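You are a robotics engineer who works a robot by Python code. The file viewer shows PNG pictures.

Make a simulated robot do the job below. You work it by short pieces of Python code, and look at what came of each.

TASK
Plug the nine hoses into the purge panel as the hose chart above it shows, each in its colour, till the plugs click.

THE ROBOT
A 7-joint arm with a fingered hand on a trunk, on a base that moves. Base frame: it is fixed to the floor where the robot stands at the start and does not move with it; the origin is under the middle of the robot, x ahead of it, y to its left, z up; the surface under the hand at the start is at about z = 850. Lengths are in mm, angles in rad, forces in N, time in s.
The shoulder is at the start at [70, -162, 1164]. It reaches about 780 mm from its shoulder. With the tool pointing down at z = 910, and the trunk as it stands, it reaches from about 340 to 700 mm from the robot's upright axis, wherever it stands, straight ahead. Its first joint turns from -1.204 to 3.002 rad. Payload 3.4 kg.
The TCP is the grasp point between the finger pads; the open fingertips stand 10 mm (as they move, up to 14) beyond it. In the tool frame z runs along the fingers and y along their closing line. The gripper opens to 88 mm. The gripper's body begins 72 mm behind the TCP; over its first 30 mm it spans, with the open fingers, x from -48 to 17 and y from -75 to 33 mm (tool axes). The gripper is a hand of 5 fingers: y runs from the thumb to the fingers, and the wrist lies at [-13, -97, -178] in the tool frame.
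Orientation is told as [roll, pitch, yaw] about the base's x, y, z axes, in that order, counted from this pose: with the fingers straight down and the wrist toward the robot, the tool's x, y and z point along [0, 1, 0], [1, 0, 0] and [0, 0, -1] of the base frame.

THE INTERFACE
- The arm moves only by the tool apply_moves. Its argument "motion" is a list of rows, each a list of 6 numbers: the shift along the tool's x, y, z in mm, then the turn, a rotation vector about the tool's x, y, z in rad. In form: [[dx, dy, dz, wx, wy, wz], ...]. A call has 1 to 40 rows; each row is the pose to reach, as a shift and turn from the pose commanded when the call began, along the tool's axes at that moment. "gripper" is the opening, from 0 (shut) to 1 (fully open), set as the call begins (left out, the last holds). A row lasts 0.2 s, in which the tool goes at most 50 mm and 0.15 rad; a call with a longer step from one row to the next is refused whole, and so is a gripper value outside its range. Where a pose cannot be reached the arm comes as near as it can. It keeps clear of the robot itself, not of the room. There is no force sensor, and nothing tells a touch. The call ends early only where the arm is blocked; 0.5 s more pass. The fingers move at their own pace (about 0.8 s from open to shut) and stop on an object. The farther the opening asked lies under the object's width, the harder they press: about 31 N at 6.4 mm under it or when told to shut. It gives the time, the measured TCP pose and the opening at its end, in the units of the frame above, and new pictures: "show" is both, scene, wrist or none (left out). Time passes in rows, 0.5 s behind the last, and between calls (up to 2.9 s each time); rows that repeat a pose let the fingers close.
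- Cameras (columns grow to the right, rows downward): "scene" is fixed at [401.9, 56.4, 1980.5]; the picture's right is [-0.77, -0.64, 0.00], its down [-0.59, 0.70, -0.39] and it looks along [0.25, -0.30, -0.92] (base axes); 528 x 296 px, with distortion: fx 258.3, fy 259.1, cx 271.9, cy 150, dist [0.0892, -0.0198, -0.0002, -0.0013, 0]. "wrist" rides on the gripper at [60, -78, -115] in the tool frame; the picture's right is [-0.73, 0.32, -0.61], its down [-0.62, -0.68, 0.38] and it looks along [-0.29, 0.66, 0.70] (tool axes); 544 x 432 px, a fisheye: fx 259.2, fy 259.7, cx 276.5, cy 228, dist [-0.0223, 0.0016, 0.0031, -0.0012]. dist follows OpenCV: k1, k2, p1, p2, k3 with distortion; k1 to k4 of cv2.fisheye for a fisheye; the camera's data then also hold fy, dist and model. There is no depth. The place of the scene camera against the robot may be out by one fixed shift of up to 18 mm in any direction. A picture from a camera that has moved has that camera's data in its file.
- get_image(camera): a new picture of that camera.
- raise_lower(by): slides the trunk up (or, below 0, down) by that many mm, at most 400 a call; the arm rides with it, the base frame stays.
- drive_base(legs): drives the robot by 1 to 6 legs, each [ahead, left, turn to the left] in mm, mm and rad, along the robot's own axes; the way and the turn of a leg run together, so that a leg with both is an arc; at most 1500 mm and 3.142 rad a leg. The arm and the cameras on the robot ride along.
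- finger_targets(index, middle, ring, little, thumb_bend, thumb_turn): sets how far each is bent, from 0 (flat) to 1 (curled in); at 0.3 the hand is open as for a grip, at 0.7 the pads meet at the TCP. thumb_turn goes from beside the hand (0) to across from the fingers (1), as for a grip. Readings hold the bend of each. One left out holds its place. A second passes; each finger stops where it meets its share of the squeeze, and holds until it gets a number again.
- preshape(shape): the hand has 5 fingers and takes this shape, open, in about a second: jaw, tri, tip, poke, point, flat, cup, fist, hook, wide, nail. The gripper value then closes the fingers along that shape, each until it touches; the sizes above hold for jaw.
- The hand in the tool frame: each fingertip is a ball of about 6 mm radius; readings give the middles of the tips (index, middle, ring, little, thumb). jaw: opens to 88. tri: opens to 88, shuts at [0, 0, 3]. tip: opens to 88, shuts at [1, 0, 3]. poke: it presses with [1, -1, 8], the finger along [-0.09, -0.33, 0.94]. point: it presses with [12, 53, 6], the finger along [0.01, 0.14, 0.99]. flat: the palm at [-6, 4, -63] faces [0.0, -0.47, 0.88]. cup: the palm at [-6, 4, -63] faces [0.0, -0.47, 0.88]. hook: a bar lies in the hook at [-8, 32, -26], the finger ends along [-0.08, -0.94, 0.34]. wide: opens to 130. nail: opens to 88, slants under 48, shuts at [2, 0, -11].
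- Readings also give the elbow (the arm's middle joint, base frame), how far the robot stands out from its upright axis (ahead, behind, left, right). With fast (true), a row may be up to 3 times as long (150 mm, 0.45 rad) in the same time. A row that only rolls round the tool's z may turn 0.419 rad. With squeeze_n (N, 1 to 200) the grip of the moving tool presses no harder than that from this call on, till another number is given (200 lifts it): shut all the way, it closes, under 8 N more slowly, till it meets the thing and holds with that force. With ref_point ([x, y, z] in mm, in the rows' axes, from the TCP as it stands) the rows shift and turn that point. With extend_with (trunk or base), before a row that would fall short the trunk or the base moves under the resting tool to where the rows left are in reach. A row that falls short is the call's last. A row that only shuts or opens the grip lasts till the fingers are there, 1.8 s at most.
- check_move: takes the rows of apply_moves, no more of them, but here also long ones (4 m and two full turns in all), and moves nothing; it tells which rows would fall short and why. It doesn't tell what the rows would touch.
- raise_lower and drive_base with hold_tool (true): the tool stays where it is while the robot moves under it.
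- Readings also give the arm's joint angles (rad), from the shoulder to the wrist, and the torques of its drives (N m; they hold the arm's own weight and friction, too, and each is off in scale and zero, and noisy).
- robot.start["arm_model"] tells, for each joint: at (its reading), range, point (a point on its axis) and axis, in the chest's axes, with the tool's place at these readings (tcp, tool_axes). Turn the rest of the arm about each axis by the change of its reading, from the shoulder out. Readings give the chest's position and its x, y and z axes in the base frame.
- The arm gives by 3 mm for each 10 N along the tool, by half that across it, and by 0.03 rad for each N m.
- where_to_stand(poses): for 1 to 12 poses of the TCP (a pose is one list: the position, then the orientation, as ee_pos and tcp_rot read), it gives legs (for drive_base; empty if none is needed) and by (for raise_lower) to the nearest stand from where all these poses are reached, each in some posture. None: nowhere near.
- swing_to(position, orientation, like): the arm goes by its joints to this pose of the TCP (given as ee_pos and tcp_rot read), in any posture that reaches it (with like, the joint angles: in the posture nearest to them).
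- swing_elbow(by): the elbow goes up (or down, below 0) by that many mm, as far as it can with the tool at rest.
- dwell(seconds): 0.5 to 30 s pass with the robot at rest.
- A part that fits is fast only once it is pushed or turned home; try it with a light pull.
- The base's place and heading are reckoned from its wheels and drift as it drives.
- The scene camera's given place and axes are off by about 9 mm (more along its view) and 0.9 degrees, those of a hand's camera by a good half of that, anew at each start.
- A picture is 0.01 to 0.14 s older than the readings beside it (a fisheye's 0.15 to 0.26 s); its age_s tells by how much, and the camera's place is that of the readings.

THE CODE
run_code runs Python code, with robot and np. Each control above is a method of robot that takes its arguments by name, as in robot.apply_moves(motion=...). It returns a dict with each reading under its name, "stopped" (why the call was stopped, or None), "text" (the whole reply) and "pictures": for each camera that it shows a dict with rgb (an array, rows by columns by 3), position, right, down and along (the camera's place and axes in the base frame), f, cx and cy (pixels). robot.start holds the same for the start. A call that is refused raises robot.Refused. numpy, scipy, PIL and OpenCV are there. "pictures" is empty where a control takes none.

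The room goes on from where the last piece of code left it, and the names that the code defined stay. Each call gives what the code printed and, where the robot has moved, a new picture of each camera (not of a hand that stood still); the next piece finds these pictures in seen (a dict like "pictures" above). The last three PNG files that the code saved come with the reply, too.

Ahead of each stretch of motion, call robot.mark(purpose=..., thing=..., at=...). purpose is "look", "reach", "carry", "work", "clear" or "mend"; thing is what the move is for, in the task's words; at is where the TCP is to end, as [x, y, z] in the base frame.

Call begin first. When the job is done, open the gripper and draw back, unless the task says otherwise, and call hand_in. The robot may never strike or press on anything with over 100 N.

Request:
begin()

```text
The code runs in /workdir/runs/start0.
clock: 0.0
ee_pos: [454.7, -303.3, 1191.0]
tcp_rot: [0.0, 0.0, 0.0]
finger_gap: 87.4
shape: jaw
bend: [0.3, 0.3, 0.3, 0.3, 0.3, 0.97]
fingertips: [[5.0, 48.6, 1.9], [-9.8, 50.2, 3.0], [-24.1, 49.6, -0.2], [-36.5, 48.1, -15.8], [-0.2, -49.8, 0.7]]
joint angles: [-0.127, 2.145, 0.431, 1.873, -1.274, 1.066, -2.58]
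joint torques: [6.97, 8.74, 4.71, -2.43, -0.33, -0.18, -0.08]
elbow: [116.9, -415.7, 1334.9]
trunk travel left (down, up): [-650.0, 290.0]
robot x, y, heading: [-0.2, 0.1, 0.005]
stands out: [520.0, 261.0, 261.0, 493.0]
chest position: [1.2, -3.1, 1164.8]
chest axes: [[1.0, 0.0, -0.0002], [0.0, 1.0, 0.0021], [0.0002, -0.0021, 1.0]]
at 0 s; pictures: scene, wrist
```

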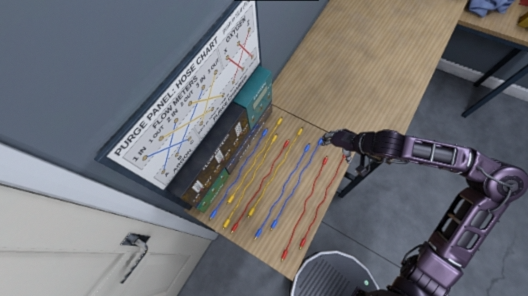

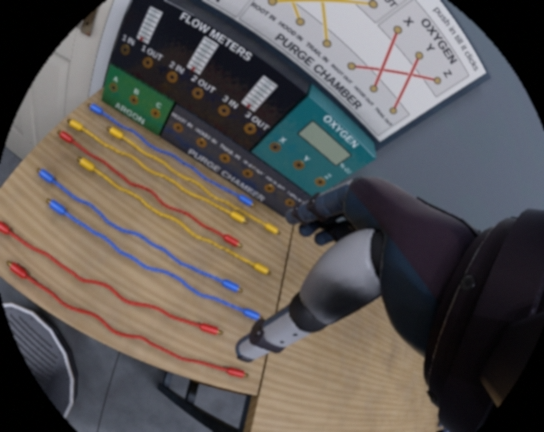

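```python
from PIL import Image
import cv2, json
S=robot.start
for k,v in S.items():
    if k not in('pictures','text'): print(k,v)
for c,p in S['pictures'].items():
    print(c,{k:v for k,v in p.items() if k!='rgb'})
def up(img,box,s,name):
    x0,y0,x1,y1=box
    im=cv2.resize(img[y0:y1,x0:x1],None,fx=s,fy=s,interpolation=cv2.INTER_CUBIC)
    Image.fromarray(im).save(name)
up(S['pictures']['scene']['rgb'],(90,0,370,296),4,'a.png')
up(S['pictures']['wrist']['rgb'],(0,0,544,432),2.5,'b.png')
```

```text
stopped None
clock 0.0
ee_pos [454.7, -303.3, 1191.0]
tcp_rot [0.0, 0.0, 0.0]
finger_gap 87.4
shape jaw
bend [0.3, 0.3, 0.3, 0.3, 0.3, 0.97]
fingertips [[5.0, 48.6, 1.9], [-9.8, 50.2, 3.0], [-24.1, 49.6, -0.2], [-36.5, 48.1, -15.8], [-0.2, -49.8, 0.7]]
joint angles [-0.127, 2.145, 0.431, 1.873, -1.274, 1.066, -2.58]
joint torques [6.97, 8.74, 4.71, -2.43, -0.33, -0.18, -0.08]
elbow [116.9, -415.7, 1334.9]
trunk travel left (down, up) [-650.0, 290.0]
robot x, y, heading [-0.2, 0.1, 0.005]
stands out [520.0, 261.0, 261.0, 493.0]
chest position [1.2, -3.1, 1164.8]
chest axes [[1.0, 0.0, -0.0002], [0.0, 1.0, 0.0021], [0.0002, -0.0021, 1.0]]
arm_model {'at': [-0.12811, 2.14571, 0.43022, 1.87344, -1.27339, 1.0664, -2.58047], 'range': [[-1.15192, 2.96706], [-0.40143, 2.56563], [-2.56563, 2.56563], [0.03491, 2.51327], [-2.86234, 2.86234], [-1.41372, 1.41372], [-3.00197, 3.00197]], 'point': [[69.8, -92.6, 0.2], [69.8, -159.2, 0.4], [76.2, -236.9, 50.5], [118.2, -411.6, 174.1], [201.8, -393.5, 195.7], [358.5, -310.7, 206.2], [391.6, -310.8, 162.3]], 'axis': [[0.0, -1.0, 0.0021], [-0.9918, 0.0003, 0.1276], [0.0694, -0.8381, 0.541], [-0.3164, 0.4959, 0.8087], [0.8824, 0.4668, 0.0591], [-0.4256, 0.8455, -0.3225], [0.6019, -0.0016, -0.7985]], 'slides': [False, False, False, False, False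, False, False], 'tcp': [455.4, -298.5, 28.4], 'tool_axes': [[-0.0008, 1.0, -0.0026], [1.0, 0.0008, 0.0002], [0.0002, -0.0026, -1.0]]}
scene {'position': array([ 401.9,   56.4, 1980.5]), 'right': array([-0.7655, -0.6435,  0.    ]), 'down': array([-0.5922,  0.7045, -0.391 ]), 'along': array([ 0.2516, -0.2993, -0.9204]), 'f': 258.3, 'cx': 271.9, 'cy': 150.0, 'fy': 259.1, 'dist': array([ 0.0892, -0.0198, -0.0002, -0.0013,  0.    ]), 'model': 'radial', 'age_s': 0.114}
wrist {'position': array([ 377.9, -244.1, 1305.2]), 'right': array([ 0.323 , -0.7272,  0.6057]), 'down': array([-0.6823, -0.6224, -0.3835]), 'along': array([ 0.6559, -0.2893, -0.6972]), 'f': 259.2, 'cx': 276.5, 'cy': 228.0, 'fy': 259.7, 'dist': array([-0.0223,  0.0016,  0.0031, -0.0012]), 'model': 'fisheye', 'age_s': 0.202}
at 0 s; pictures: a.png, b.png
```

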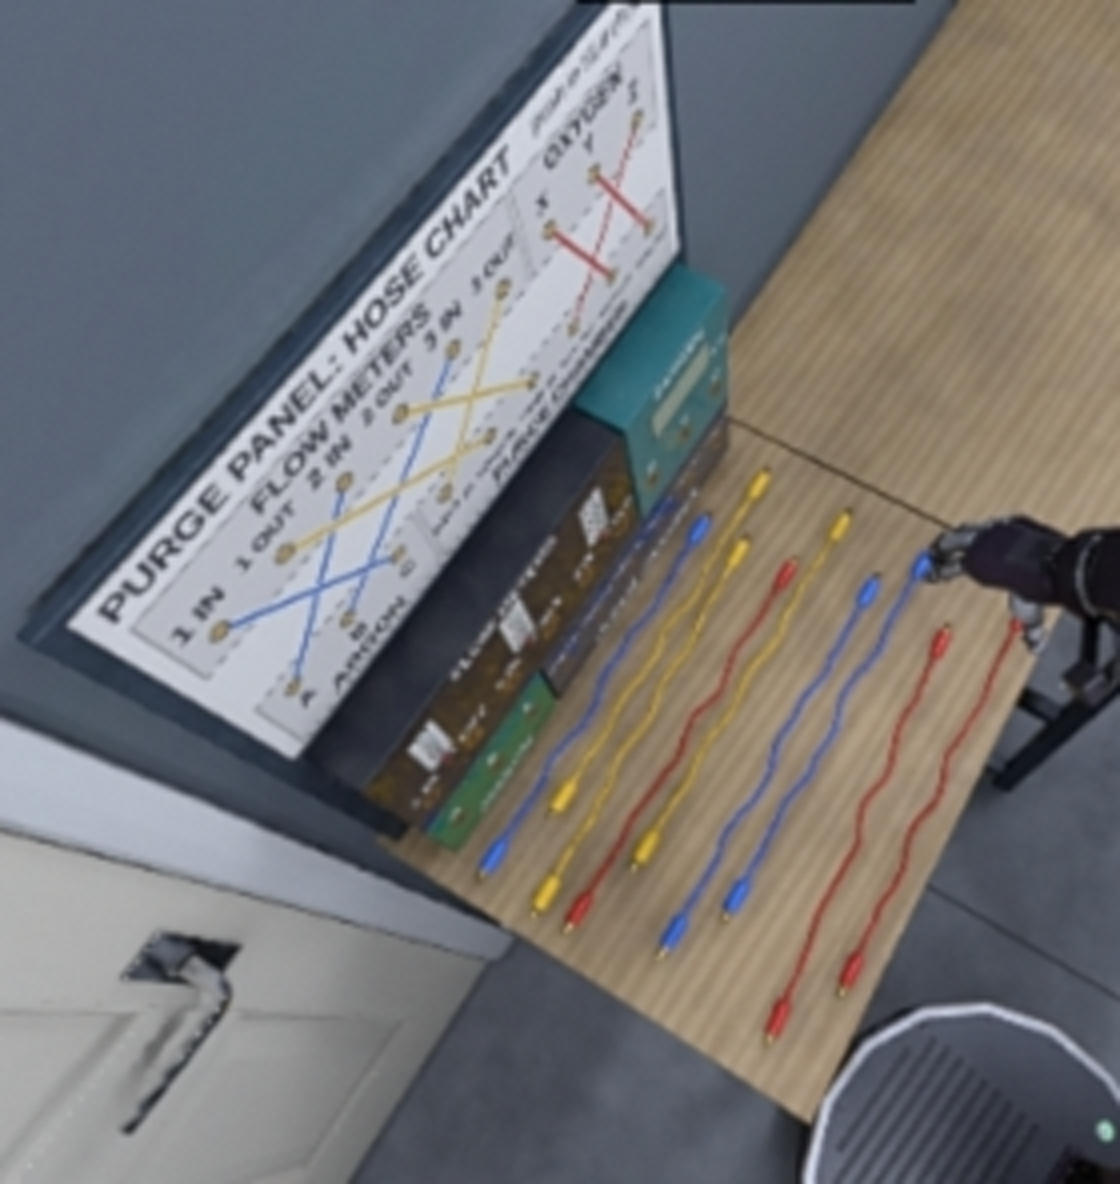

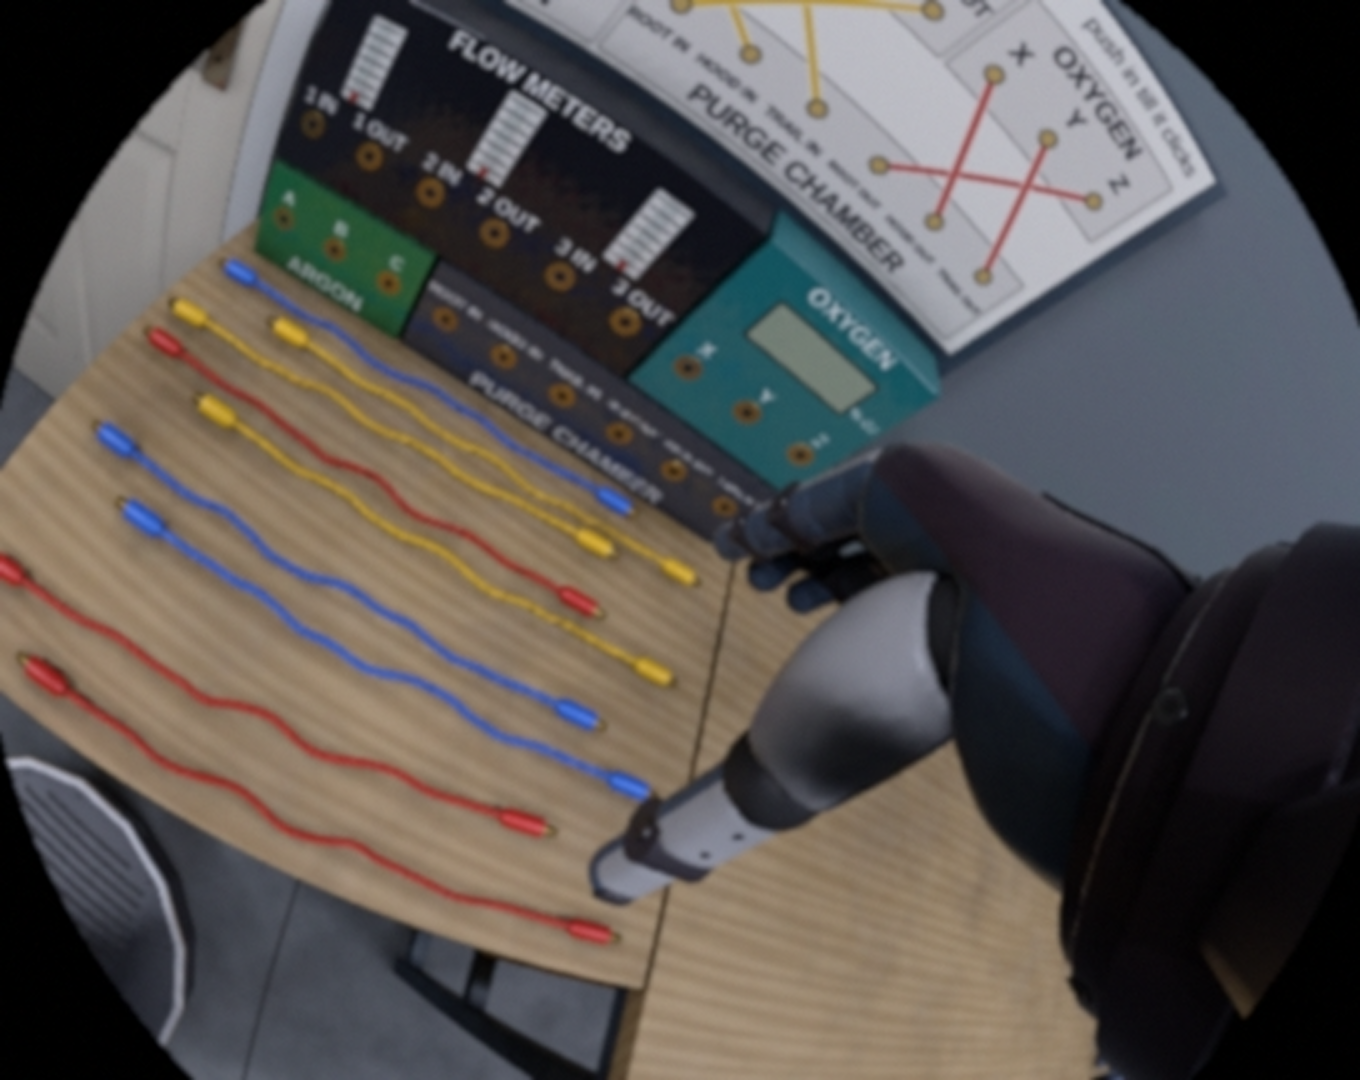

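```python
from scipy.spatial.transform import Rotation as Rot
from scipy.optimize import least_squares
np.set_printoptions(precision=3,suppress=True,linewidth=150)
def camR(p):
    M=np.array([p['right'],p['down'],p['along']],float)
    U,_,Vt=np.linalg.svd(M); return U@Vt
def proj(p,X):
    X=np.atleast_2d(np.asarray(X,float)); Y=(X-p['position'])@camR(p).T
    d=p['dist']
    if p['model']=='fisheye':
        r=np.hypot(Y[:,0],Y[:,1]); th=np.arctan2(r,Y[:,2])
        td=th*(1+d[0]*th**2+d[1]*th**4+d[2]*th**6+d[3]*th**8)
        s=td/np.maximum(r,1e-9); x=Y[:,0]*s; y=Y[:,1]*s
    else:
        a=Y[:,0]/Y[:,2]; b=Y[:,1]/Y[:,2]; r2=a*a+b*b
        k=1+d[0]*r2+d[1]*r2**2+d[4]*r2**3
        x=a*k+2*d[2]*a*b+d[3]*(r2+2*a*a); y=b*k+d[2]*(r2+2*b*b)+2*d[3]*a*b
    return np.c_[x*p['f']+p['cx'],y*p['fy']+p['cy']]
def ray(p,uv):
    uv=np.atleast_2d(np.asarray(uv,float)); x=(uv[:,0]-p['cx'])/p['f']; y=(uv[:,1]-p['cy'])/p['fy']; d=p['dist']
    if p['model']=='fisheye':
        td=np.hypot(x,y); th=td.copy()
        for _ in range(20): th=td/(1+d[0]*th**2+d[1]*th**4+d[2]*th**6+d[3]*th**8)
        s=np.sin(th)/np.maximum(td,1e-9); v=np.c_[x*s,y*s,np.cos(th)]
    else:
        a,b=x.copy(),y.copy()
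        for _ in range(30):
            r2=a*a+b*b;k=1+d[0]*r2+d[1]*r2**2+d[4]*r2**3
            a=(x-2*d[2]*a*b-d[3]*(r2+2*a*a))/k; b=(y-d[2]*(r2+2*b*b)-2*d[3]*a*b)/k
        v=np.c_[a,b,np.ones_like(a)]; v/=np.linalg.norm(v,axis=1)[:,None]
    return v@camR(p)
def onplane(p,uv,n,d):
    v=ray(p,uv); n=np.asarray(n,float); t=(d-p['position']@n)/(v@n); return p['position']+v*t[:,None]
def tri(obs):
    A=np.zeros((3,3));b=np.zeros(3)
    for p,uv in obs:
        v=ray(p,uv)[0]; M=np.eye(3)-np.outer(v,v); A+=M; b+=M@p['position']
    X=np.linalg.solve(A,b)
    return X,[np.linalg.norm(np.cross(X-p['position'],ray(p,uv)[0])) for p,uv in obs]
sc0=S['pictures']['scene']; w0=S['pictures']['wrist']
def fs(u,v): return ((u+.5)/4-.5+90,(v+.5)/4-.5)
def fw(u,v): return ((u+.5)/2.5-.5,(v+.5)/2.5-.5)
pairs={'b1L':((492,860),(240,272)),'b1R':((700,530),(614,501)),'y1L':((563,796),(290,333)),'y1R':((758,487),(680,571)),
'y2L':((546,893),(189,312)),'y2R':((737,553),(595,542)),'r1L':((578,911),(165,343)),'r1R':((785,577),(579,601)),
'y3L':((645,848),(216,410)),'y3R':((840,527),(653,671)),'b2L':((674,933),(116,439)),'b2R':((868,593),(577,714)),
'b3L':((737,896),(143,518)),'r2R':((941,644),(524,822)),'r3L':((851,973),(45,677)),
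'A':((457,815),(284,217)),'B':((494,762),(335,249)),'C':((530,712),(389,282)),'X':((651,476),(688,367)),'Y':((683,433),(747,411)),'Z':((714,388),(800,454)),
'cX':((549,232),(994,75)),'cY':((594,175),(1047,139)),'cZ':((637,119),(1093,201)),'cRO':((573,329),(879,165)),'cHO':((611,276),(934,222)),'cTO':((649,226),(983,276)),'cTI':((532,382),(817,108)),'cHI':((489,436),(750,54))}
for k,(a,b) in pairs.items():
    X,e=tri([(sc0,fs(*a)),(w0,fw(*b))]); print(k,X.round(1),np.round(e,1))
```

```text
b1L [701.7  80.4 878.9] [2.9 2.9]
b1R [ 779.5 -332.5  890.4] [13.2 13.2]
y1L [687.8 -12.1 885.1] [5.4 5.4]
y1R [ 766.6 -420.8  888.4] [13.4 13.4]
y2L [633.9  68.4 884.3] [3.5 3.5]
y2R [ 726.1 -337.   893.5] [12.7 12.7]
r1L [599.1  59.5 879.9] [1.8 1.8]
r1R [ 663.3 -348.3  900.3] [10.9 10.9]
y3L [586. -29. 890.] [2.9 2.9]
y3R [ 657.1 -436.9  895.2] [14.7 14.7]
b2L [511.3  12.3 887.2] [0.3 0.3]
b2R [ 576.9 -386.6  913.2] [11.9 11.9]
b3L [484.9 -54.7 895. ] [0.3 0.3]
r2R [ 473.9 -367.   970. ] [10.5 10.5]
r3L [358.2 -72.3 889.2] [5.4 5.4]
A [743.4  73.2 927.9] [7.1 7.1]
B [754.3  12.  927.1] [7.1 7.1]
C [763.1 -49.1 929.4] [7.1 7.1]
X [ 813.  -296.6 1026.4] [13.5 13.5]
Y [ 823.1 -357.5 1026.7] [13.3 13.3]
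Z [ 837.  -421.6 1024. ] [14.8 14.8]
cX [ 875.8 -282.8 1349.6] [11. 11.]
cY [ 888.  -344.5 1350.1] [12.3 12.3]
cZ [ 900.8 -407.2 1351.2] [13.4 13.4]
cRO [ 872.4 -282.5 1235.5] [11.8 11.8]
cHO [ 886.8 -344.6 1234.8] [13.1 13.1]
cTO [ 898.8 -406.6 1235.6] [14.2 14.2]
cTI [ 860.6 -221.3 1235.4] [11. 11.]
cHI [ 850.1 -161.1 1234.9] [10.6 10.6]
at 0 s; pictures: none, as the robot has not moved
```

```python
for k,(a,b) in pairs.items():
    if k[0] in 'byr': print(k,onplane(sc0,fs(*a),[0,0,1],858)[0].round(0),onplane(w0,fw(*b),[0,0,1],858)[0].round(0))
def rect(p,o,ex,ey,w,h,s):
    u,v=np.meshgrid(np.arange(int(w*s))/s,np.arange(int(h*s))/s)
    X=np.asarray(o,float)+u.reshape(-1,1)*np.asarray(ex)+v.reshape(-1,1)*np.asarray(ey)
    uv=proj(p,X).astype(np.float32).reshape(u.shape+(2,))
    return cv2.remap(p['rgb'],uv[...,0],uv[...,1],cv2.INTER_CUBIC)
def save(im,n): Image.fromarray(im).save(n)
yaw=np.radians(11.2); N=np.array([np.cos(yaw),np.sin(yaw),0]); Rr=np.array([np.sin(yaw),-np.cos(yaw),0]); UP=np.array([0,0,1.])
o=np.array([875.8,-282.8,1349.6])-Rr*460+UP*130
a=rect(sc0,o,Rr,-UP,680,320,1.8); b=rect(w0,o,Rr,-UP,680,320,1.8)
save(np.vstack([a,b]),'a.png')
a=rect(sc0,[1000,350,850],[0,-1,0],[-1,0,0],1100,1000,0.7); b=rect(w0,[1000,350,850],[0,-1,0],[-1,0,0],1100,1000,0.7)
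save(np.hstack([a,b]),'b.png')
o=np.array([813,-296.6,1026.4])-Rr*460+UP*130+N*10
save(rect(w0,o,Rr,-UP,680,330,2),'c.png')
```

```text
b1L [710.  79. 858.] [715.  97. 858.]
b1R [ 796. -358.  858.] [ 801. -326.  858.]
y1L [700. -17. 858.] [702.   5. 858.]
y1R [ 780. -449.  858.] [ 788. -418.  858.]
y2L [643.  67. 858.] [646.  89. 858.]
y2R [ 742. -363.  858.] [ 747. -332.  858.]
r1L [605.  59. 858.] [609.  76. 858.]
r1R [ 678. -376.  858.] [ 686. -348.  858.]
y3L [594. -33. 858.] [599. -11. 858.]
y3R [ 669. -471.  858.] [ 676. -437.  858.]
b2L [514.  11. 858.] [521.  30. 858.]
b2R [ 590. -423.  858.] [ 599. -393.  858.]
b3L [487. -58. 858.] [495. -38. 858.]
r2R [ 487. -426.  858.] [ 499. -395.  858.]
r3L [351. -76. 858.] [362. -60. 858.]
at 0 s; pictures: a.png, b.png, c.png
```

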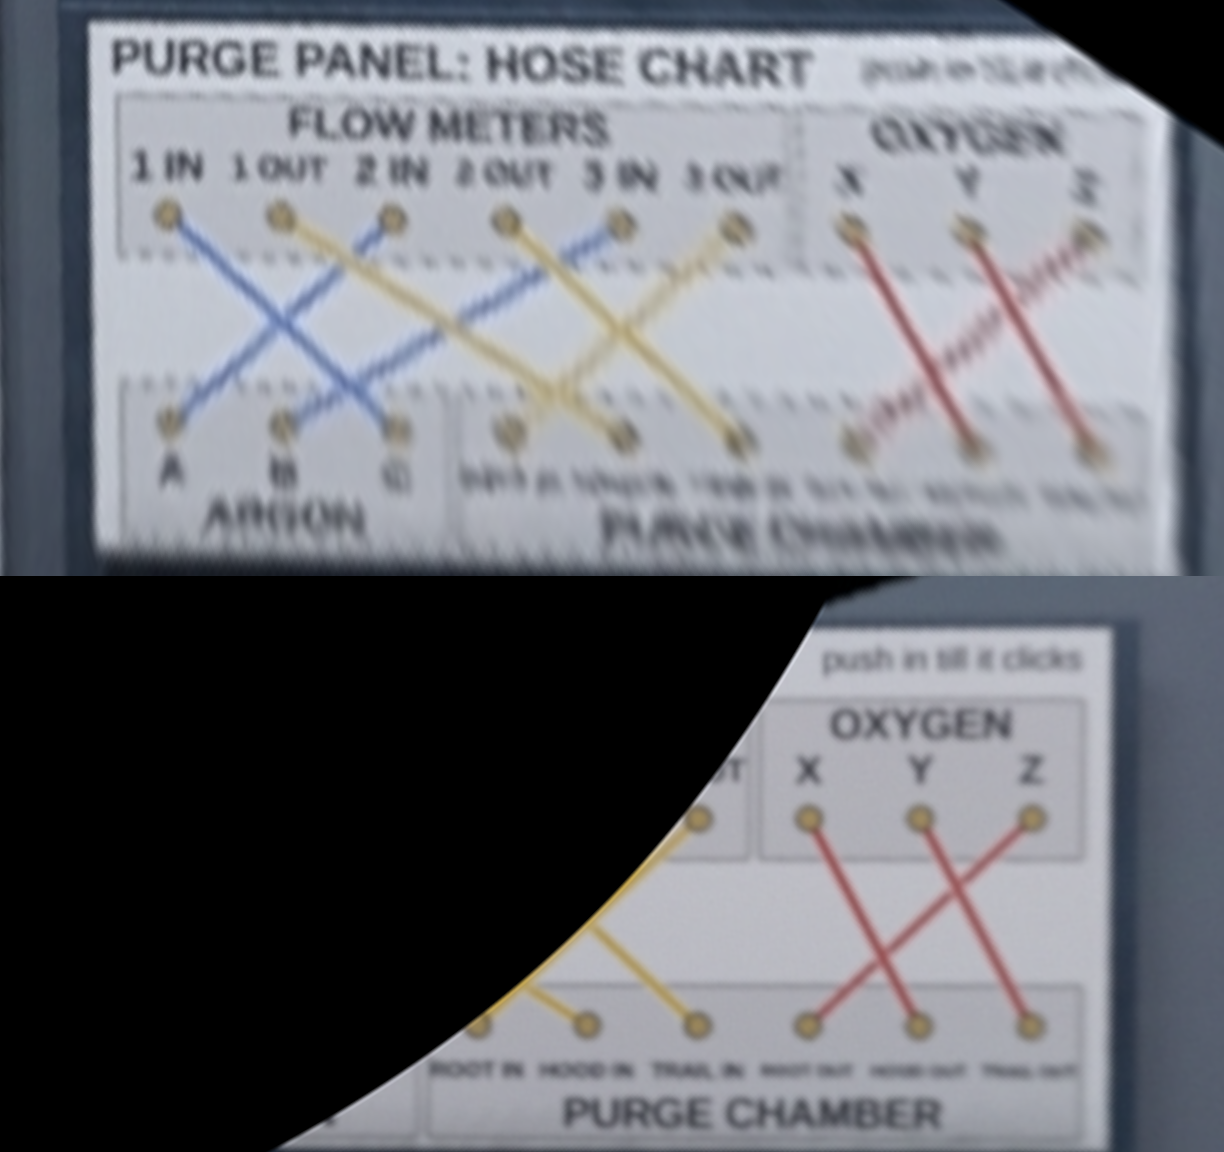

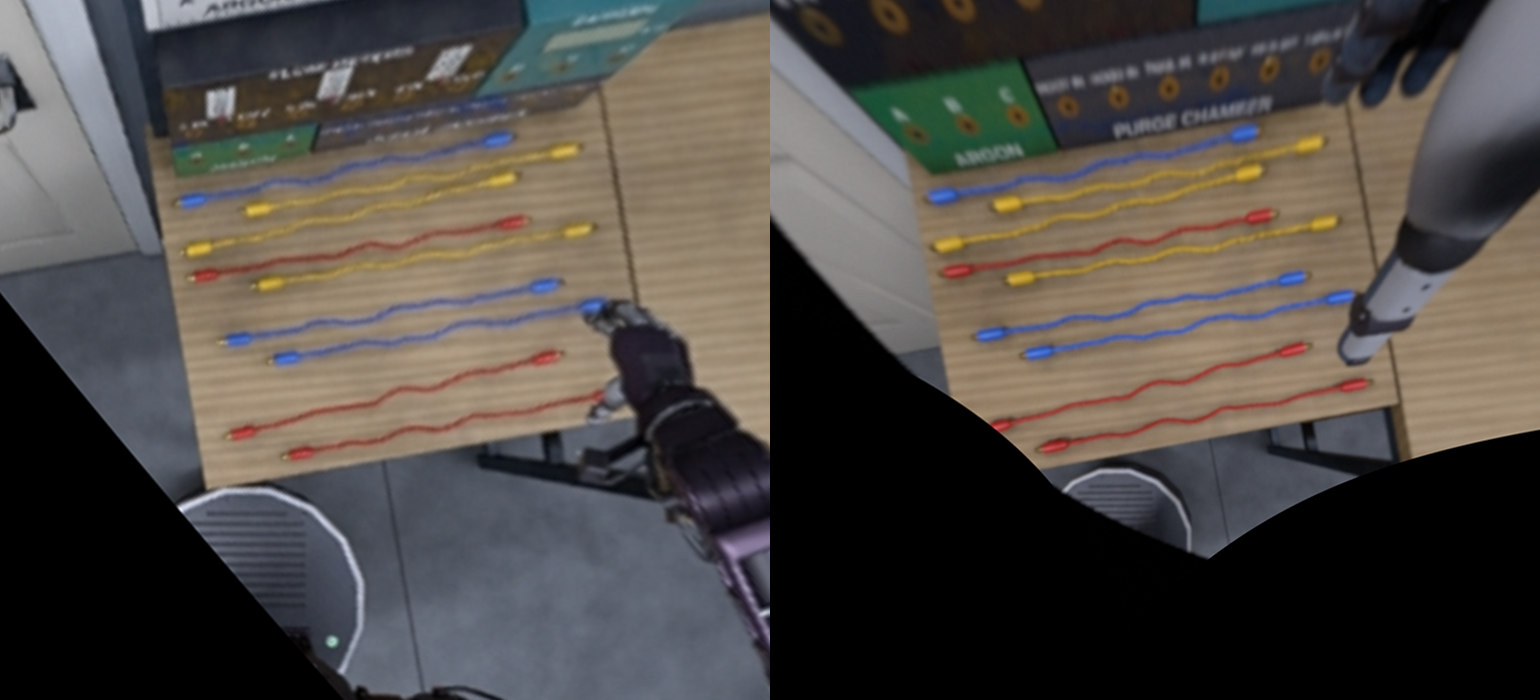

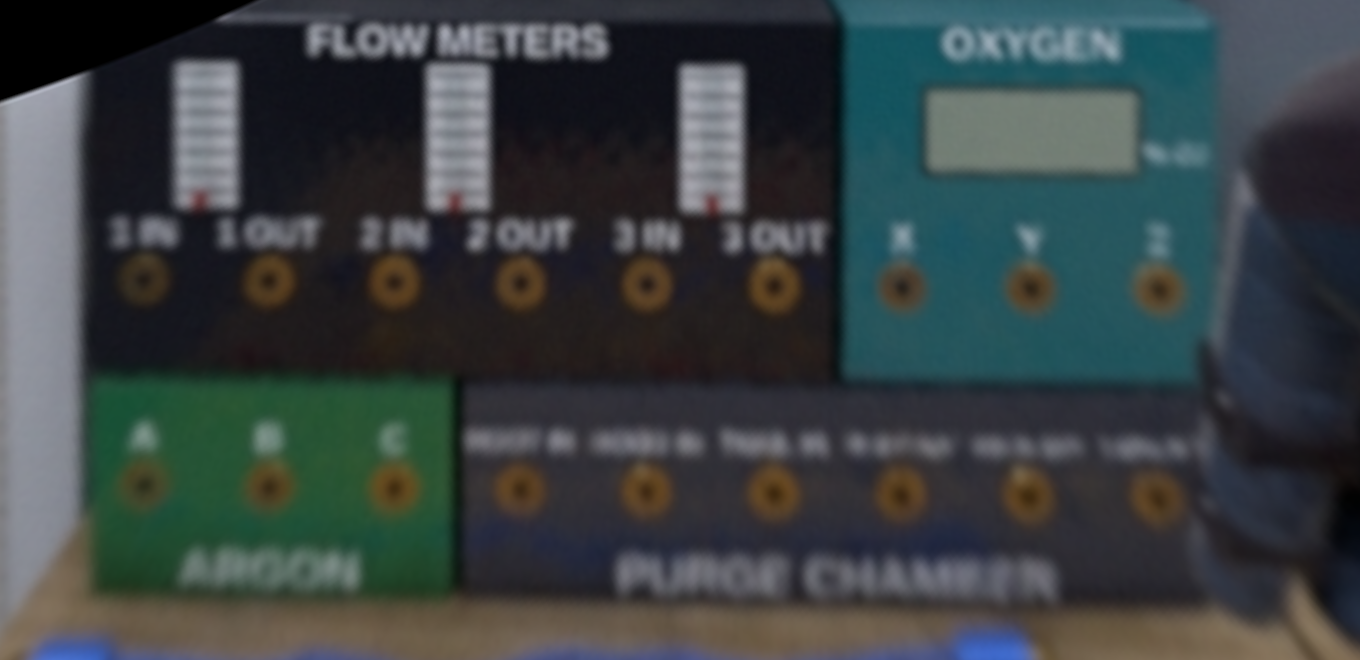

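```python
AM=S['arm_model']; Q0=np.array(AM['at']); QR=np.array(AM['range']); AP=np.array(AM['point']); AX=np.array(AM['axis']); AX/=np.linalg.norm(AX,axis=1)[:,None]
def orth(M):
    U,_,Vt=np.linalg.svd(M); return U@Vt
T0p=np.array(AM['tcp']); T0R=orth(np.array(AM['tool_axes']).T)
RD=np.array([[0,1,0],[1,0,0],[0,0,-1.]]).T
def rpy2R(r): return Rot.from_euler('xyz',r).as_matrix()@RD
def R2rpy(R): return Rot.from_matrix(R@RD.T).as_euler('xyz')
def rodr(a,t):
    K=np.array([[0,-a[2],a[1]],[a[2],0,-a[0]],[-a[1],a[0],0]]); return np.eye(3)+np.sin(t)*K+(1-np.cos(t))*K@K
def fk(q,full=False):
    R=np.eye(3);t=np.zeros(3);ps=[];ax=[]
    for i in range(7):
        ps.append(R@AP[i]+t); ax.append(R@AX[i])
        Ri=rodr(AX[i],q[i]-Q0[i]); t=t+R@(AP[i]-Ri@AP[i]); R=R@Ri
    p=R@T0p+t; Rt=R@T0R
    return (p,Rt,np.array(ps),np.array(ax)) if full else (p,Rt)
def ik(p,R,q0,it=60,mid=0.0):
    q=np.array(q0,float)
    for k in range(it):
        pp,RR,ps,ax=fk(q,True)
        e=np.r_[(p-pp)/300,Rot.from_matrix(R@RR.T).as_rotvec()]
        J=np.vstack([np.cross(ax,pp-ps).T/300,ax.T])
        n=np.linalg.norm(e)
        if n<1e-4 and mid==0: break
        if n>0.4: e=e*0.4/n
        w=np.ones(7)
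        for _ in range(3):
            Jw=J*w; Ji=Jw.T@np.linalg.inv(Jw@Jw.T+1e-4*np.eye(6)); dq=Ji@e
            if mid:
                g=np.where(q-QR[:,0]<0.6,0.6-(q-QR[:,0]),0)-np.where(QR[:,1]-q<0.6,0.6-(QR[:,1]-q),0)
                dq=dq+mid*(np.eye(7)-Ji@Jw)@(g*w)
            bad=((q+dq<QR[:,0])|(q+dq>QR[:,1]))&(w>0)
            if not bad.any(): break
            w[bad]=0
        q=np.clip(q+dq*np.minimum(1,0.4/max(np.abs(dq).max(),1e-9)),QR[:,0],QR[:,1])
    pp,RR=fk(q)
    return q,np.linalg.norm(pp-p),np.linalg.norm(Rot.from_matrix(R@RR.T).as_rotvec())
def margin(q): return np.minimum(q-QR[:,0],QR[:,1]-q).min()
def graspR(dirv,typ,a,roll=0):
    # tool rotation for a plug pointing along dirv (horizontal); a = tilt, roll about the plug axis (deg)
    d=np.asarray(dirv,float); d=d/np.linalg.norm(d); u=UP-d*(d@UP); u/=np.linalg.norm(u); a=np.radians(a)
    z=np.sin(a)*d-np.cos(a)*u; x=(np.cos(a)*d+np.sin(a)*u)*(1 if typ=='A' else -1)
    R=np.array([x,np.cross(z,x),z]).T
    return rodr(d,np.radians(roll))@R
P0=np.array([750,88,850.])
def sd(s,d,h): return P0+Rr*s-N*d+UP*h
def chest(bx,by,bh,zc):
    return np.array([bx,by,zc]),rodr(UP,bh)
def ikw(p,R,ch,q0,**k):
    return ik(ch[1].T@(p-ch[0]),ch[1].T@R,q0,**k)
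for bx,by,bh,zc in [(0,0,0,1164),(130,0,0.2,1164),(130,0,0.2,1300),(130,-50,0.2,1250)]:
    ch=chest(bx,by,bh,zc); print('stand',bx,by,bh,zc)
    for nm,p,R in [('pickA near panel',sd(-15,35,8),graspR(-Rr,'A',33)),('pickA front',sd(70,409,8),graspR(-Rr,'A',33)),
      ('insA L0',sd(0,25,55),graspR(N,'A',33)),('insA L0 roll',sd(0,25,55),graspR(N,'A',33,30)),('insA L8',sd(500,25,55),graspR(N,'A',33)),('insA L8 roll',sd(500,25,55),graspR(N,'A',33,30)),
      ('pickB panel',sd(416,35,8),graspR(Rr,'B',38)),('pickB front',sd(500,409,8),graspR(Rr,'B',38)),
      ('insB U0',sd(0,25,155),graspR(N,'B',38)),('insB U0 roll',sd(0,25,155),graspR(N,'B',38,-30)),('insB U8',sd(500,25,155),graspR(N,'B',38)),('insB U8 roll',sd(500,25,155),graspR(N,'B',38,-30))]:
        q,e,er=ikw(p,R,ch,Q0,it=80,mid=0.2); print('  ',nm,q.round(2),round(e,1),round(er,2),'m',round(margin(q),2))
```

```text
stand 0 0 0 1164
   pickA near panel [-0.79  2.46  0.49  2.01 -2.67  0.12 -0.78] 316.7 0.12 m 0.1
   pickA front [-0.67  1.86  0.08  2.4  -2.11  0.17 -1.95] 116.4 0.12 m 0.11
   insA L0 [-0.99  2.41  0.83  2.02 -2.16  0.97 -0.24] 300.2 0.46 m 0.16
   insA L0 roll [-0.72  2.45  0.58  2.06 -1.76  0.59 -0.13] 317.9 0.29 m 0.11
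   insA L8 [-0.89  2.38  0.25  1.45 -2.07  0.52 -0.54] 220.7 0.16 m 0.18
   insA L8 roll [-0.97  2.38  0.31  1.22 -1.09  0.43 -1.36] 207.9 0.2 m 0.18
   pickB panel [-0.85  2.45  0.23  1.62 -2.47  0.41 -1.96] 235.5 0.2 m 0.12
   pickB front [ 0.12  1.45 -0.58  1.85 -2.83  0.78 -2.59] 0.0 0.0 m 0.04
   insB U0 [-0.83  2.48  0.66  1.91 -2.18 -0.08 -3.  ] 231.3 0.26 m 0.0
   insB U0 roll [-0.96  2.43  0.7   1.94 -2.85  0.12 -2.84] 227.3 0.49 m 0.01
   insB U8 [-0.36  2.17  0.49  2.02 -1.55  0.85 -2.96] 381.4 1.24 m 0.04
   insB U8 roll [-0.38  2.14  0.51  2.08 -1.54  0.91 -2.98] 399.1 1.33 m 0.02
stand 130 0 0.2 1164
   pickA near panel [-0.9   2.44  0.45  1.93 -1.97  0.1  -1.49] 168.8 0.1 m 0.13
   pickA front [-0.43  1.37 -0.33  2.27 -1.62  0.36 -2.77] 76.0 0.38 m 0.24
   insA L0 [-1.08  2.46  0.85  2.07 -2.1   1.27  0.  ] 166.9 0.33 m 0.07
   insA L0 roll [-0.9   2.42  0.64  2.09 -1.92  0.79  0.14] 159.7 0.21 m 0.15
   insA L8 [-1.08  2.38  0.03  1.29 -2.09  0.48 -0.28] 32.5 0.02 m 0.07
   insA L8 roll [-1.1   2.11  0.35  1.11 -1.08  0.49 -1.38] 45.4 0.05 m 0.05
   pickB panel [-0.94  2.21  0.15  1.68 -2.68  0.61 -1.81] 83.5 0.11 m 0.18
   pickB front [ 0.53  1.63 -0.22  2.37 -1.98  1.41 -2.71] 336.7 0.29 m 0.0
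   insB U0 [-1.08  2.34  0.81  1.97 -2.51  0.15 -2.88] 66.1 0.15 m 0.07
   insB U0 roll [-1.05  2.57  0.73  2.02 -2.55  0.52 -2.88] 67.5 0.3 m 0.0
   insB U8 [-0.68  2.25 -0.35  1.12 -2.49 -1.08 -2.96] 104.2 0.18 m 0.04
   insB U8 roll [-1.03  2.41 -0.18  0.8  -2.73 -0.93 -2.9 ] 23.4 0.04 m 0.1
stand 130 0 0.2 1300
   pickA near panel [-0.67  2.25  0.14  2.13 -2.14  0.05 -1.53] 324.2 0.14 m 0.32
   pickA front [-0.58  1.13 -0.42  2.13 -2.28  0.22 -2.32] 57.5 0.26 m 0.38
   insA L0 [-0.85  2.44  0.44  2.22 -2.17  0.94  0.12] 278.0 0.42 m 0.13
   insA L0 roll [-0.87  2.44  0.39  2.15 -2.1   0.6   0.3 ] 247.0 0.23 m 0.12
   insA L8 [-0.84  2.1   0.04  1.54 -2.55  0.51 -0.65] 176.9 0.54 m 0.31
   insA L8 roll [-0.89  1.99  0.11  1.44 -1.57  0.28 -0.92] 160.4 0.11 m 0.26
   pickB panel [-0.91  2.12  0.13  1.65 -2.39  0.45 -2.13] 191.2 0.24 m 0.24
   pickB front [ 0.44  1.62 -0.24  2.41 -2.    1.41 -2.63] 406.7 0.33 m 0.0
   insB U0 [-0.8   2.31  0.41  2.09 -2.4  -0.02 -3.  ] 189.6 0.02 m 0.0
   insB U0 roll [-0.77  2.47  0.39  2.18 -2.57  0.27 -2.93] 188.7 0.22 m 0.07
   insB U8 [-0.19  1.94  0.37  2.16 -1.45  0.9  -2.92] 391.7 1.17 m 0.08
   insB U8 roll [-0.98  2.5  -0.31  1.2  -2.48 -0.6  -2.97] 100.6 0.19 m 0.03
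stand 130 -50 0.2 1250
   pickA near panel [-0.67  2.33  0.26  2.14 -2.08  0.1  -1.46] 313.6 0.12 m 0.24
   pickA front [-0.78  0.65 -0.08  2.24 -2.06  0.52 -2.96] 48.0 0.23 m 0.05
   insA L0 [-0.95  2.44  0.64  2.17 -2.12  1.05  0.07] 261.1 0.44 m 0.13
   insA L0 roll [-0.88  2.49  0.53  2.13 -1.98  0.66  0.26] 235.8 0.25 m 0.08
   insA L8 [-0.77  2.13  0.02  1.71 -2.6   0.65 -0.32] 149.5 0.32 m 0.26
   insA L8 roll [-0.87  2.06  0.13  1.48 -1.49  0.34 -0.92] 128.0 0.09 m 0.29
   pickB panel [-0.94  2.22  0.21  1.71 -2.39  0.58 -2.03] 156.5 0.2 m 0.21
   pickB front [-0.05  1.79 -0.8   2.09 -2.66  0.85 -2.01] 88.3 0.37 m 0.2
   insB U0 [-1.11  2.5   0.74  1.87 -2.54  0.09 -2.78] 104.2 0.05 m 0.04
   insB U0 roll [-1.14  2.54  0.76  2.01 -2.54  0.49 -2.96] 115.9 0.27 m 0.01
   insB U8 [-0.86  2.25 -0.17  1.24 -2.45 -0.86 -3.  ] 97.6 0.18 m 0.0
   insB U8 roll [-0.93  2.43 -0.19  1.27 -2.53 -0.53 -3.  ] 60.3 0.18 m 0.0
at 0 s; pictures: none, as the robot has not moved
```

```python
import time
def ik2(p,R,q0,wreg=0.0,wlim=0.0):
    def f(q):
        pp,RR=fk(q)
        lim=np.maximum(0,0.5-np.minimum(q-QR[:,0],QR[:,1]-q))
        return np.r_[(pp-p)/100,3*Rot.from_matrix(RR@R.T).as_rotvec(),wreg*(q-q0),wlim*lim]
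    def jac(q):
        pp,RR,ps,ax=fk(q,True)
        dl=np.where(q-QR[:,0]<0.5,-1,0)+np.where(QR[:,1]-q<0.5,1,0)
        return np.vstack([np.cross(ax,pp-ps).T/100,3*ax.T,wreg*np.eye(7),wlim*np.diag(dl)])
    r=least_squares(f,np.clip(q0,QR[:,0]+1e-4,QR[:,1]-1e-4),jac,bounds=(QR[:,0],QR[:,1]),max_nfev=60,xtol=1e-5,ftol=1e-6)
    q=r.x; pp,RR=fk(q)
    return q,np.linalg.norm(pp-p),np.linalg.norm(Rot.from_matrix(R@RR.T).as_rotvec())
def ikw(p,R,ch,q0,**k):
    return ik2(ch[1].T@(p-ch[0]),ch[1].T@R,np.array(q0,float),**k)
tests=[('pickA near panel',sd(-15,35,8),graspR(-Rr,'A',33)),('pickA y1',sd(72,63,8),graspR(-Rr,'A',33)),('pickA front',sd(70,409,8),graspR(-Rr,'A',33)),
      ('insA L0',sd(0,25,55),graspR(N,'A',33)),('insA L0 roll',sd(0,25,55),graspR(N,'A',33,30)),('insA L8',sd(500,25,55),graspR(N,'A',33)),('insA L8 roll',sd(500,25,55),graspR(N,'A',33,30)),
      ('pickB panel',sd(416,35,8),graspR(Rr,'B',38)),('pickB y3',sd(500,174,8),graspR(Rr,'B',38)),('pickB front',sd(500,409,8),graspR(Rr,'B',38)),
      ('insB U0',sd(0,25,155),graspR(N,'B',38)),('insB U0 roll',sd(0,25,155),graspR(N,'B',38,-30)),('insB U8',sd(500,25,155),graspR(N,'B',38)),('insB U8 roll',sd(500,25,155),graspR(N,'B',38,-30))]
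t=time.time()
for bx,by,bh,zc in [(130,0,0.2,1100),(130,0,0.6,1100),(130,50,0.6,1200),(150,-100,0.9,1150)]:
    ch=chest(bx,by,bh,zc); print('stand',bx,by,bh,zc,(ch[0]+ch[1]@AP[1]).round(0))
    for nm,p,R in tests:
        q,e,er=ikw(p,R,ch,Q0,wreg=0.003,wlim=0.05); print('  ',nm,q.round(2),round(e,1),round(er,2),'m',round(margin(q),2))
print(time.time()-t)
print(robot.where_to_stand(poses=[list(p)+list(R2rpy(R)) for nm,p,R in [tests[i] for i in (0,1,4,7,8,11)]]))
```

```text
stand 130 0 0.2 1100 [ 230. -142. 1100.]
   pickA near panel [-1.15  2.57  0.57  1.75 -0.4  -0.16 -3.  ] 53.4 0.1 m 0.0
   pickA y1 [-1.11  2.57  0.43  1.75 -0.55 -0.17 -2.85] 0.2 0.0 m 0.0
   pickA front [-1.07  1.1   0.21  2.51 -2.41  0.34 -2.26] 79.8 0.17 m 0.0
   insA L0 [-1.15  2.57  1.01  1.94 -2.03  1.41 -0.05] 115.0 0.27 m 0.0
   insA L0 roll [-1.15  2.57  0.99  1.86 -1.85  1.07  0.09] 68.2 0.12 m 0.0
   insA L8 [-1.09  2.28  0.32  1.16 -1.91  0.65 -0.71] 0.1 0.0 m 0.07
   insA L8 roll [-1.15  2.37  0.01  0.77 -0.19  0.64 -1.91] 5.9 0.01 m 0.0
   pickB panel [-1.15  2.36  0.39  1.4  -2.33  0.67 -2.11] 0.1 0.0 m 0.0
   pickB y3 [-0.66  1.67  0.24  1.77 -2.59  0.82 -2.51] 0.0 0.0 m 0.27
   pickB front [ 1.43  2.31 -1.93  2.27 -2.78  0.63 -2.71] 0.1 0.0 m 0.08
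   insB U0 [-0.94  2.57  0.74  1.84 -2.16  0.11 -3.  ] 25.0 0.12 m 0.0
   insB U0 roll [-0.93  2.57  0.8   2.07 -2.34  0.59 -3.  ] 69.8 0.32 m 0.0
   insB U8 [-1.15  2.26  0.15  0.43 -2.71 -1.41 -2.62] 48.0 0.12 m 0.0
   insB U8 roll [-1.15  2.42 -0.1   0.38 -2.8  -1.25 -2.74] 8.9 0.02 m 0.0
stand 130 0 0.6 1100 [ 277.  -92. 1100.]
   pickA near panel [-1.11  2.05  0.58  1.9  -2.65  0.39 -0.92] 0.1 0.0 m 0.04
   pickA y1 [-0.69  1.76  0.19  1.97 -2.37  0.3  -1.41] 0.0 0.0 m 0.46
   pickA front [-1.15  0.22  0.78  2.51 -1.73  0.87 -3.  ] 83.1 0.15 m 0.0
   insA L0 [-1.06  2.57  0.62  1.81 -1.84  1.41  0.17] 19.3 0.09 m 0.0
   insA L0 roll [-0.92  2.43  0.54  1.9  -1.8   1.03  0.31] 0.0 0.0 m 0.14
   insA L8 [ 0.03  1.84 -0.7   1.31 -2.1   0.7  -0.76] 0.0 0.0 m 0.71
   insA L8 roll [-0.11  1.74 -0.48  0.83 -0.99  0.78 -1.71] 0.0 0.0 m 0.63
   pickB panel [-0.2   1.81 -0.46  1.58 -2.49  0.75 -2.22] 0.0 0.0 m 0.37
   pickB y3 [ 1.34  2.09 -1.83  1.8  -2.61  0.68 -2.56] 0.0 0.0 m 0.25
   pickB front [ 1.13  2.57 -2.02  2.03 -2.86  0.34 -2.38] 35.3 0.11 m 0.0
   insB U0 [-0.44  2.44  0.01  1.91 -2.47 -0.15 -2.56] 0.0 0.0 m 0.12
   insB U0 roll [-0.52  2.57  0.16  2.08 -2.12  0.39 -3.  ] 32.0 0.16 m 0.0
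   insB U8 [-0.33  1.85 -0.6   0.51 -2.86 -1.41 -2.67] 43.2 0.14 m 0.0
   insB U8 roll [-0.81  2.01 -0.8   0.35 -2.51 -1.37 -2.88] 0.5 0.0 m 0.05
stand 130 50 0.6 1200 [ 277.  -42. 1200.]
   pickA near panel [-1.15  2.38  0.    1.8  -0.8  -0.55 -2.51] 17.0 0.02 m 0.0
   pickA y1 [-0.27  1.15 -0.04  1.75 -1.98  0.51 -2.4 ] 0.0 0.0 m 0.6
   pickA front [-1.15  0.07  0.61  2.51 -2.08  0.83 -3.  ] 34.1 0.08 m 0.0
   insA L0 [-1.15  2.57  0.43  1.87 -1.97  1.27  0.37] 29.8 0.06 m 0.0
   insA L0 roll [-1.13  2.36  0.42  1.9  -2.13  0.88  0.51] 0.1 0.0 m 0.02
   insA L8 [-0.33  1.4  -0.03  0.94 -2.34  0.67 -1.09] 0.0 0.0 m 0.52
   insA L8 roll [ 0.62  1.28 -0.48  0.21 -1.56  0.91 -2.12] 11.9 0.02 m 0.17
   pickB panel [-0.24  1.42 -0.28  1.27 -2.7   0.65 -2.45] 0.0 0.0 m 0.16
   pickB y3 [ 1.9   2.08 -2.37  1.44 -2.76  0.47 -2.66] 0.1 0.0 m 0.11
   pickB front [ 1.54  2.57 -2.28  1.65 -2.86  0.13 -2.68] 19.4 0.08 m 0.0
   insB U0 [-0.61  2.09  0.07  1.94 -2.62 -0.02 -2.76] 0.0 0.0 m 0.24
   insB U0 roll [-0.68  2.57  0.02  1.98 -2.21  0.24 -3.  ] 2.8 0.01 m 0.0
   insB U8 [-1.06  1.68  0.07  0.33 -2.86 -1.41 -2.81] 64.7 0.17 m 0.0
   insB U8 roll [-1.15  1.81 -0.15  0.3  -2.84 -1.21 -2.97] 18.6 0.04 m 0.0
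stand 150 -100 0.9 1150 [ 318. -144. 1150.]
   pickA near panel [-1.15  1.92  0.5   1.94 -2.86  0.57 -0.63] 7.0 0.03 m 0.0
   pickA y1 [-0.41  0.92  0.36  2.06 -2.4   0.92 -1.99] 0.0 0.0 m 0.46
   pickA front [-1.15 -0.28  0.29  2.51 -2.4   0.56 -3.  ] 75.1 0.08 m 0.0
   insA L0 [-1.15  2.57  0.5   1.71 -1.72  1.41  0.36] 8.9 0.04 m 0.0
   insA L0 roll [-0.97  2.36  0.39  1.91 -1.88  1.01  0.58] 0.0 0.0 m 0.18
   insA L8 [ 0.49  1.99 -1.47  1.61 -2.39  0.72 -0.17] 0.0 0.0 m 0.47
   insA L8 roll [ 0.28  2.   -1.53  1.32 -0.33  0.26 -1.86] 0.0 0.0 m 0.56
   pickB panel [ 0.47  1.85 -1.35  1.78 -2.7   0.9  -1.81] 0.0 0.0 m 0.16
   pickB y3 [ 1.67  2.48 -2.11  2.02 -2.86  0.9  -2.51] 0.1 0.0 m 0.0
   pickB front [ 1.07  2.57 -2.22  2.23 -2.86  0.72 -2.09] 70.7 0.32 m 0.0
   insB U0 [-0.36  2.15 -0.05  2.05 -2.48  0.22 -2.63] 0.0 0.0 m 0.37
   insB U0 roll [-0.55  2.57  0.02  2.02 -1.95  0.43 -3.  ] 10.5 0.05 m 0.0
   insB U8 [ 0.73  1.89 -1.71  0.62 -2.86 -1.41 -2.73] 5.1 0.02 m 0.0
   insB U8 roll [ 0.17  2.16 -1.46  1.2  -2.78 -0.81 -3.  ] 0.0 0.0 m 0.0
1.6056265830993652
{'stopped': None, 'text': 'legs: [[75.0, -75.0, 0.0], [0.0, 0.0, 1.047]]\nby: -100.0', 'legs': [[75.0, -75.0, 0.0], [0.0, 0.0, 1.047]], 'by': -100.0, 'pictures': {}}
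at 0 s; pictures: scene, wrist
```

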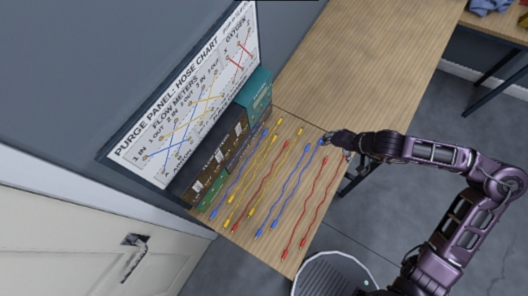

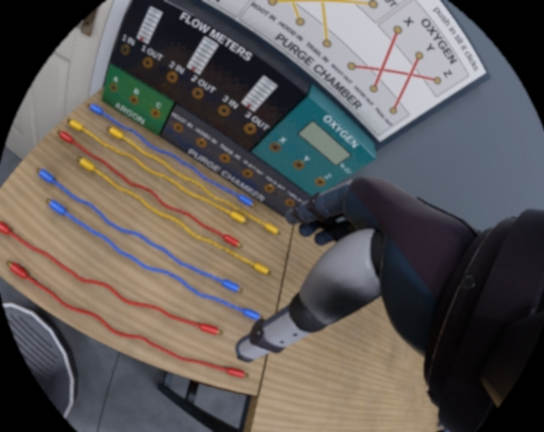

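```python
def best(p,Rs,ch,seeds):
    b=(-9,None,None)
    for j,R in enumerate(Rs):
        for q0 in seeds:
            q,e,er=ikw(p,R,ch,q0,wreg=0.003,wlim=0.08)
            m=min(margin(q),0.5) if (e<1.5 and er<0.01) else -(e/100+er*3)
            # straight elbow penalised
            if m>b[0]: b=(m,q,j)
    return b
seeds=[np.array([-0.3,1.7,-0.2,1.7,-2.2,0.5,-1.8])]
pA=lambda s,d:(sd(s,d,8),[graspR(-Rr,'A',33)])
pB=lambda s,d:(sd(s,d,8),[graspR(Rr,'B',38)])
iA=lambda i:(sd(62.5*i,25,55),[graspR(N,'A',33,r) for r in (15,40)])
iB=lambda i:(sd(62.5*i,25,155),[graspR(N,'B',38,r) for r in (0,-30)])
G={'pAy2':pA(-21,102),'pAy3':pA(68,167),'pAb1':pA(-15,35),'pAb3':pA(74,274),'pAr3':pA(70,409),'L0':iA(0),'L3':iA(3),'L5':iA(5),'L8':iA(8),
   'pBy1':pB(504,61),'pBy2':pB(411,84),'pBb3':pB(505,274),'pBr3':pB(500,409),'U0':iB(0),'U3':iB(3),'U5':iB(5),'U8':iB(8)}
print(' '*24,' '.join('%5s'%k for k in G))
t=time.time()
for s_b in (50,150,280):
  for d_b in (690,):
    for bh in (0.5,0.9,1.3):
      for zc in (1080,1220):
        b=sd(s_b,d_b,0); ch=chest(b[0],b[1],bh,zc)
        print('%4d %4d %.1f %4d     '%(s_b,d_b,bh,zc),' '.join('%5.2f'%best(p,Rs,ch,seeds)[0] for p,Rs in G.values()))
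print(time.time()-t, 'now s,d',(np.zeros(3)-P0)@Rr,-(np.zeros(3)-P0)@N)
```

```text
pAy2  pAy3  pAb1  pAb3  pAr3    L0    L3    L5    L8  pBy1  pBy2  pBb3  pBr3    U0    U3    U5    U8
  50  690 0.5 1080       0.48  0.35  0.50 -0.18 -1.59 -0.38  0.35  0.38  0.35  0.32  0.35  0.18  0.01 -0.49  0.05  0.18  0.19
  50  690 0.5 1220      -1.28  0.29  0.49  0.16 -0.05  0.48  0.49  0.49  0.49 -0.63 -0.52 -0.31 -0.53 -0.13  0.16  0.16 -0.04
  50  690 0.9 1080       0.46  0.20  0.30 -0.54 -1.59  0.17  0.50  0.50  0.50  0.49  0.37  0.00 -1.17  0.10  0.23  0.32  0.09
  50  690 0.9 1220       0.24  0.40 -0.85  0.18 -0.09  0.43  0.50  0.50  0.50  0.11  0.06 -0.31 -1.19  0.29  0.24  0.12  0.02
  50  690 1.3 1080       0.38  0.12  0.50 -0.47 -1.86  0.50  0.36  0.37  0.40  0.38  0.24 -0.83 -1.89  0.15  0.15  0.16 -0.38
  50  690 1.3 1220      -0.14  0.02  0.50 -0.53 -1.58  0.50  0.50  0.50  0.50 -0.25  0.03 -1.51 -1.36  0.25  0.16  0.12 -0.36
 150  690 0.5 1080      -0.73  0.00  0.50  0.00 -1.04 -1.35  0.11  0.36  0.40  0.25  0.21  0.06 -0.95 -0.84  0.00  0.08  0.14
 150  690 0.5 1220      -1.71 -1.27  0.47 -0.29 -0.38  0.45  0.49  0.49  0.49 -0.65 -0.66 -0.40 -1.14 -0.89  0.06  0.17  0.17
 150  690 0.9 1080       0.12  0.15  0.07 -0.59 -1.78  0.12  0.50  0.50  0.50  0.43  0.44  0.01 -1.10  0.00  0.17  0.24  0.15
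 150  690 0.9 1220      -0.94  0.09  0.26  0.00 -0.19  0.41  0.47  0.50  0.50  0.13  0.12 -0.80 -1.48  0.11  0.24  0.23  0.18
 150  690 1.3 1080       0.34  0.12  0.47 -0.81 -2.07  0.49  0.46  0.35  0.42  0.32  0.32 -0.71 -1.71  0.16  0.13  0.17  0.08
 150  690 1.3 1220       0.13  0.00  0.30 -0.57 -0.20  0.38  0.50  0.50  0.50  0.08  0.05 -1.17 -1.51  0.29  0.28  0.13  0.00
 280  690 0.5 1080      -2.02 -1.02 -2.14 -1.08 -2.32 -2.71 -0.78  0.06  0.37  0.12  0.00 -0.20 -1.69 -1.88 -0.66  0.00  0.14
 280  690 0.5 1220      -2.76 -1.98 -0.19 -0.10 -1.22 -3.25  0.46  0.49  0.49 -0.86 -1.17 -0.67 -1.44 -2.10 -0.42  0.06  0.19
 280  690 0.9 1080      -0.23  0.07 -0.36  0.02 -1.18  0.24  0.20  0.50  0.50  0.43  0.27 -0.60 -1.84 -0.38  0.05  0.17  0.29
 280  690 0.9 1220       0.12 -0.96  0.35 -0.37 -1.13  0.41  0.42  0.48  0.50  0.19 -0.35 -0.30 -1.39 -0.28  0.25  0.25  0.16
 280  690 1.3 1080       0.34  0.17  0.46 -0.44 -1.26  0.12  0.50  0.46  0.30  0.41  0.38 -0.42 -1.81  0.03  0.16  0.13  0.24
 280  690 1.3 1220      -0.64 -0.20  0.17 -0.42 -0.99  0.38  0.50  0.50  0.50  0.17  0.33 -0.42 -1.39  0.30  0.26  0.29  0.09
15.920367240905762 now s,d -59.351709744250115 752.8089894192511
at 0 s; pictures: none, as the robot has not moved
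```

```python
LOG=[]
def keep(r,tag=''):
    global last
    last=r; LOG.append((tag,r)); return r
def show(r):
    for k in ('stopped','clock','ee_pos','tcp_rot','finger_gap','bend','fingertips','joint angles','joint torques','elbow','robot x, y, heading','chest position'):
        if k in r: print(k,r[k])
b=sd(70,708,0); w=0.9
v=rodr(UP,-w/2)@np.array([b[0],b[1],0])*(w/2)/np.sin(w/2)
print(b,v)
robot.mark(purpose='reach',thing='yellow hose, left plug',at=[float(x) for x in sd(80,63,8)])
r=keep(robot.preshape(shape='tip'),'tip'); show(r)
pre=robot.get_image(camera='wrist'); PRE=pre
r=keep(robot.drive_base(legs=[[float(v[0]),float(v[1]),w]]),'drive'); show(r)
print(pre.keys())
```

```text
[  69.08  -118.185  850.   ] [  11.17  -141.184    0.   ]
stopped None
clock 0.9
ee_pos [454.5, -303.6, 1191.3]
tcp_rot [0.002, 0.0, 0.0]
finger_gap 87.9
bend [0.31, 0.9, 0.92, 0.92, 0.33, 0.97]
fingertips [[0.4, 49.7, 2.0], [-8.1, -2.4, -34.8], [-21.0, -6.3, -41.9], [-31.0, -6.5, -46.7], [-0.2, -49.8, 0.7]]
joint angles [-0.127, 2.145, 0.431, 1.873, -1.272, 1.068, -2.581]
joint torques [6.79, 8.51, 4.66, -2.32, -0.28, -0.18, -0.06]
elbow [117.7, -416.9, 1333.0]
robot x, y, heading [-0.2, 0.1, 0.005]
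chest position [1.2, -3.1, 1164.8]
stopped None
clock 3.7
ee_pos [589.5, 47.8, 1191.4]
tcp_rot [0.002, 0.0, 0.897]
finger_gap 87.9
bend [0.31, 0.93, 0.95, 0.96, 0.3, 0.97]
fingertips [[0.4, 49.7, 2.0], [-7.0, -2.6, -39.2], [-20.4, -5.9, -45.7], [-30.7, -6.8, -52.6], [-0.2, -49.8, 0.7]]
joint angles [-0.127, 2.145, 0.431, 1.873, -1.272, 1.066, -2.581]
joint torques [7.51, 8.05, 4.53, -2.52, -0.36, -0.14, -0.11]
elbow [464.8, -282.6, 1335.3]
robot x, y, heading [68.0, -118.1, 0.894]
chest position [68.3, -117.9, 1165.5]
dict_keys(['stopped', 'text', 'taken', 'pictures'])
at 4 s; pictures: scene, wrist
```

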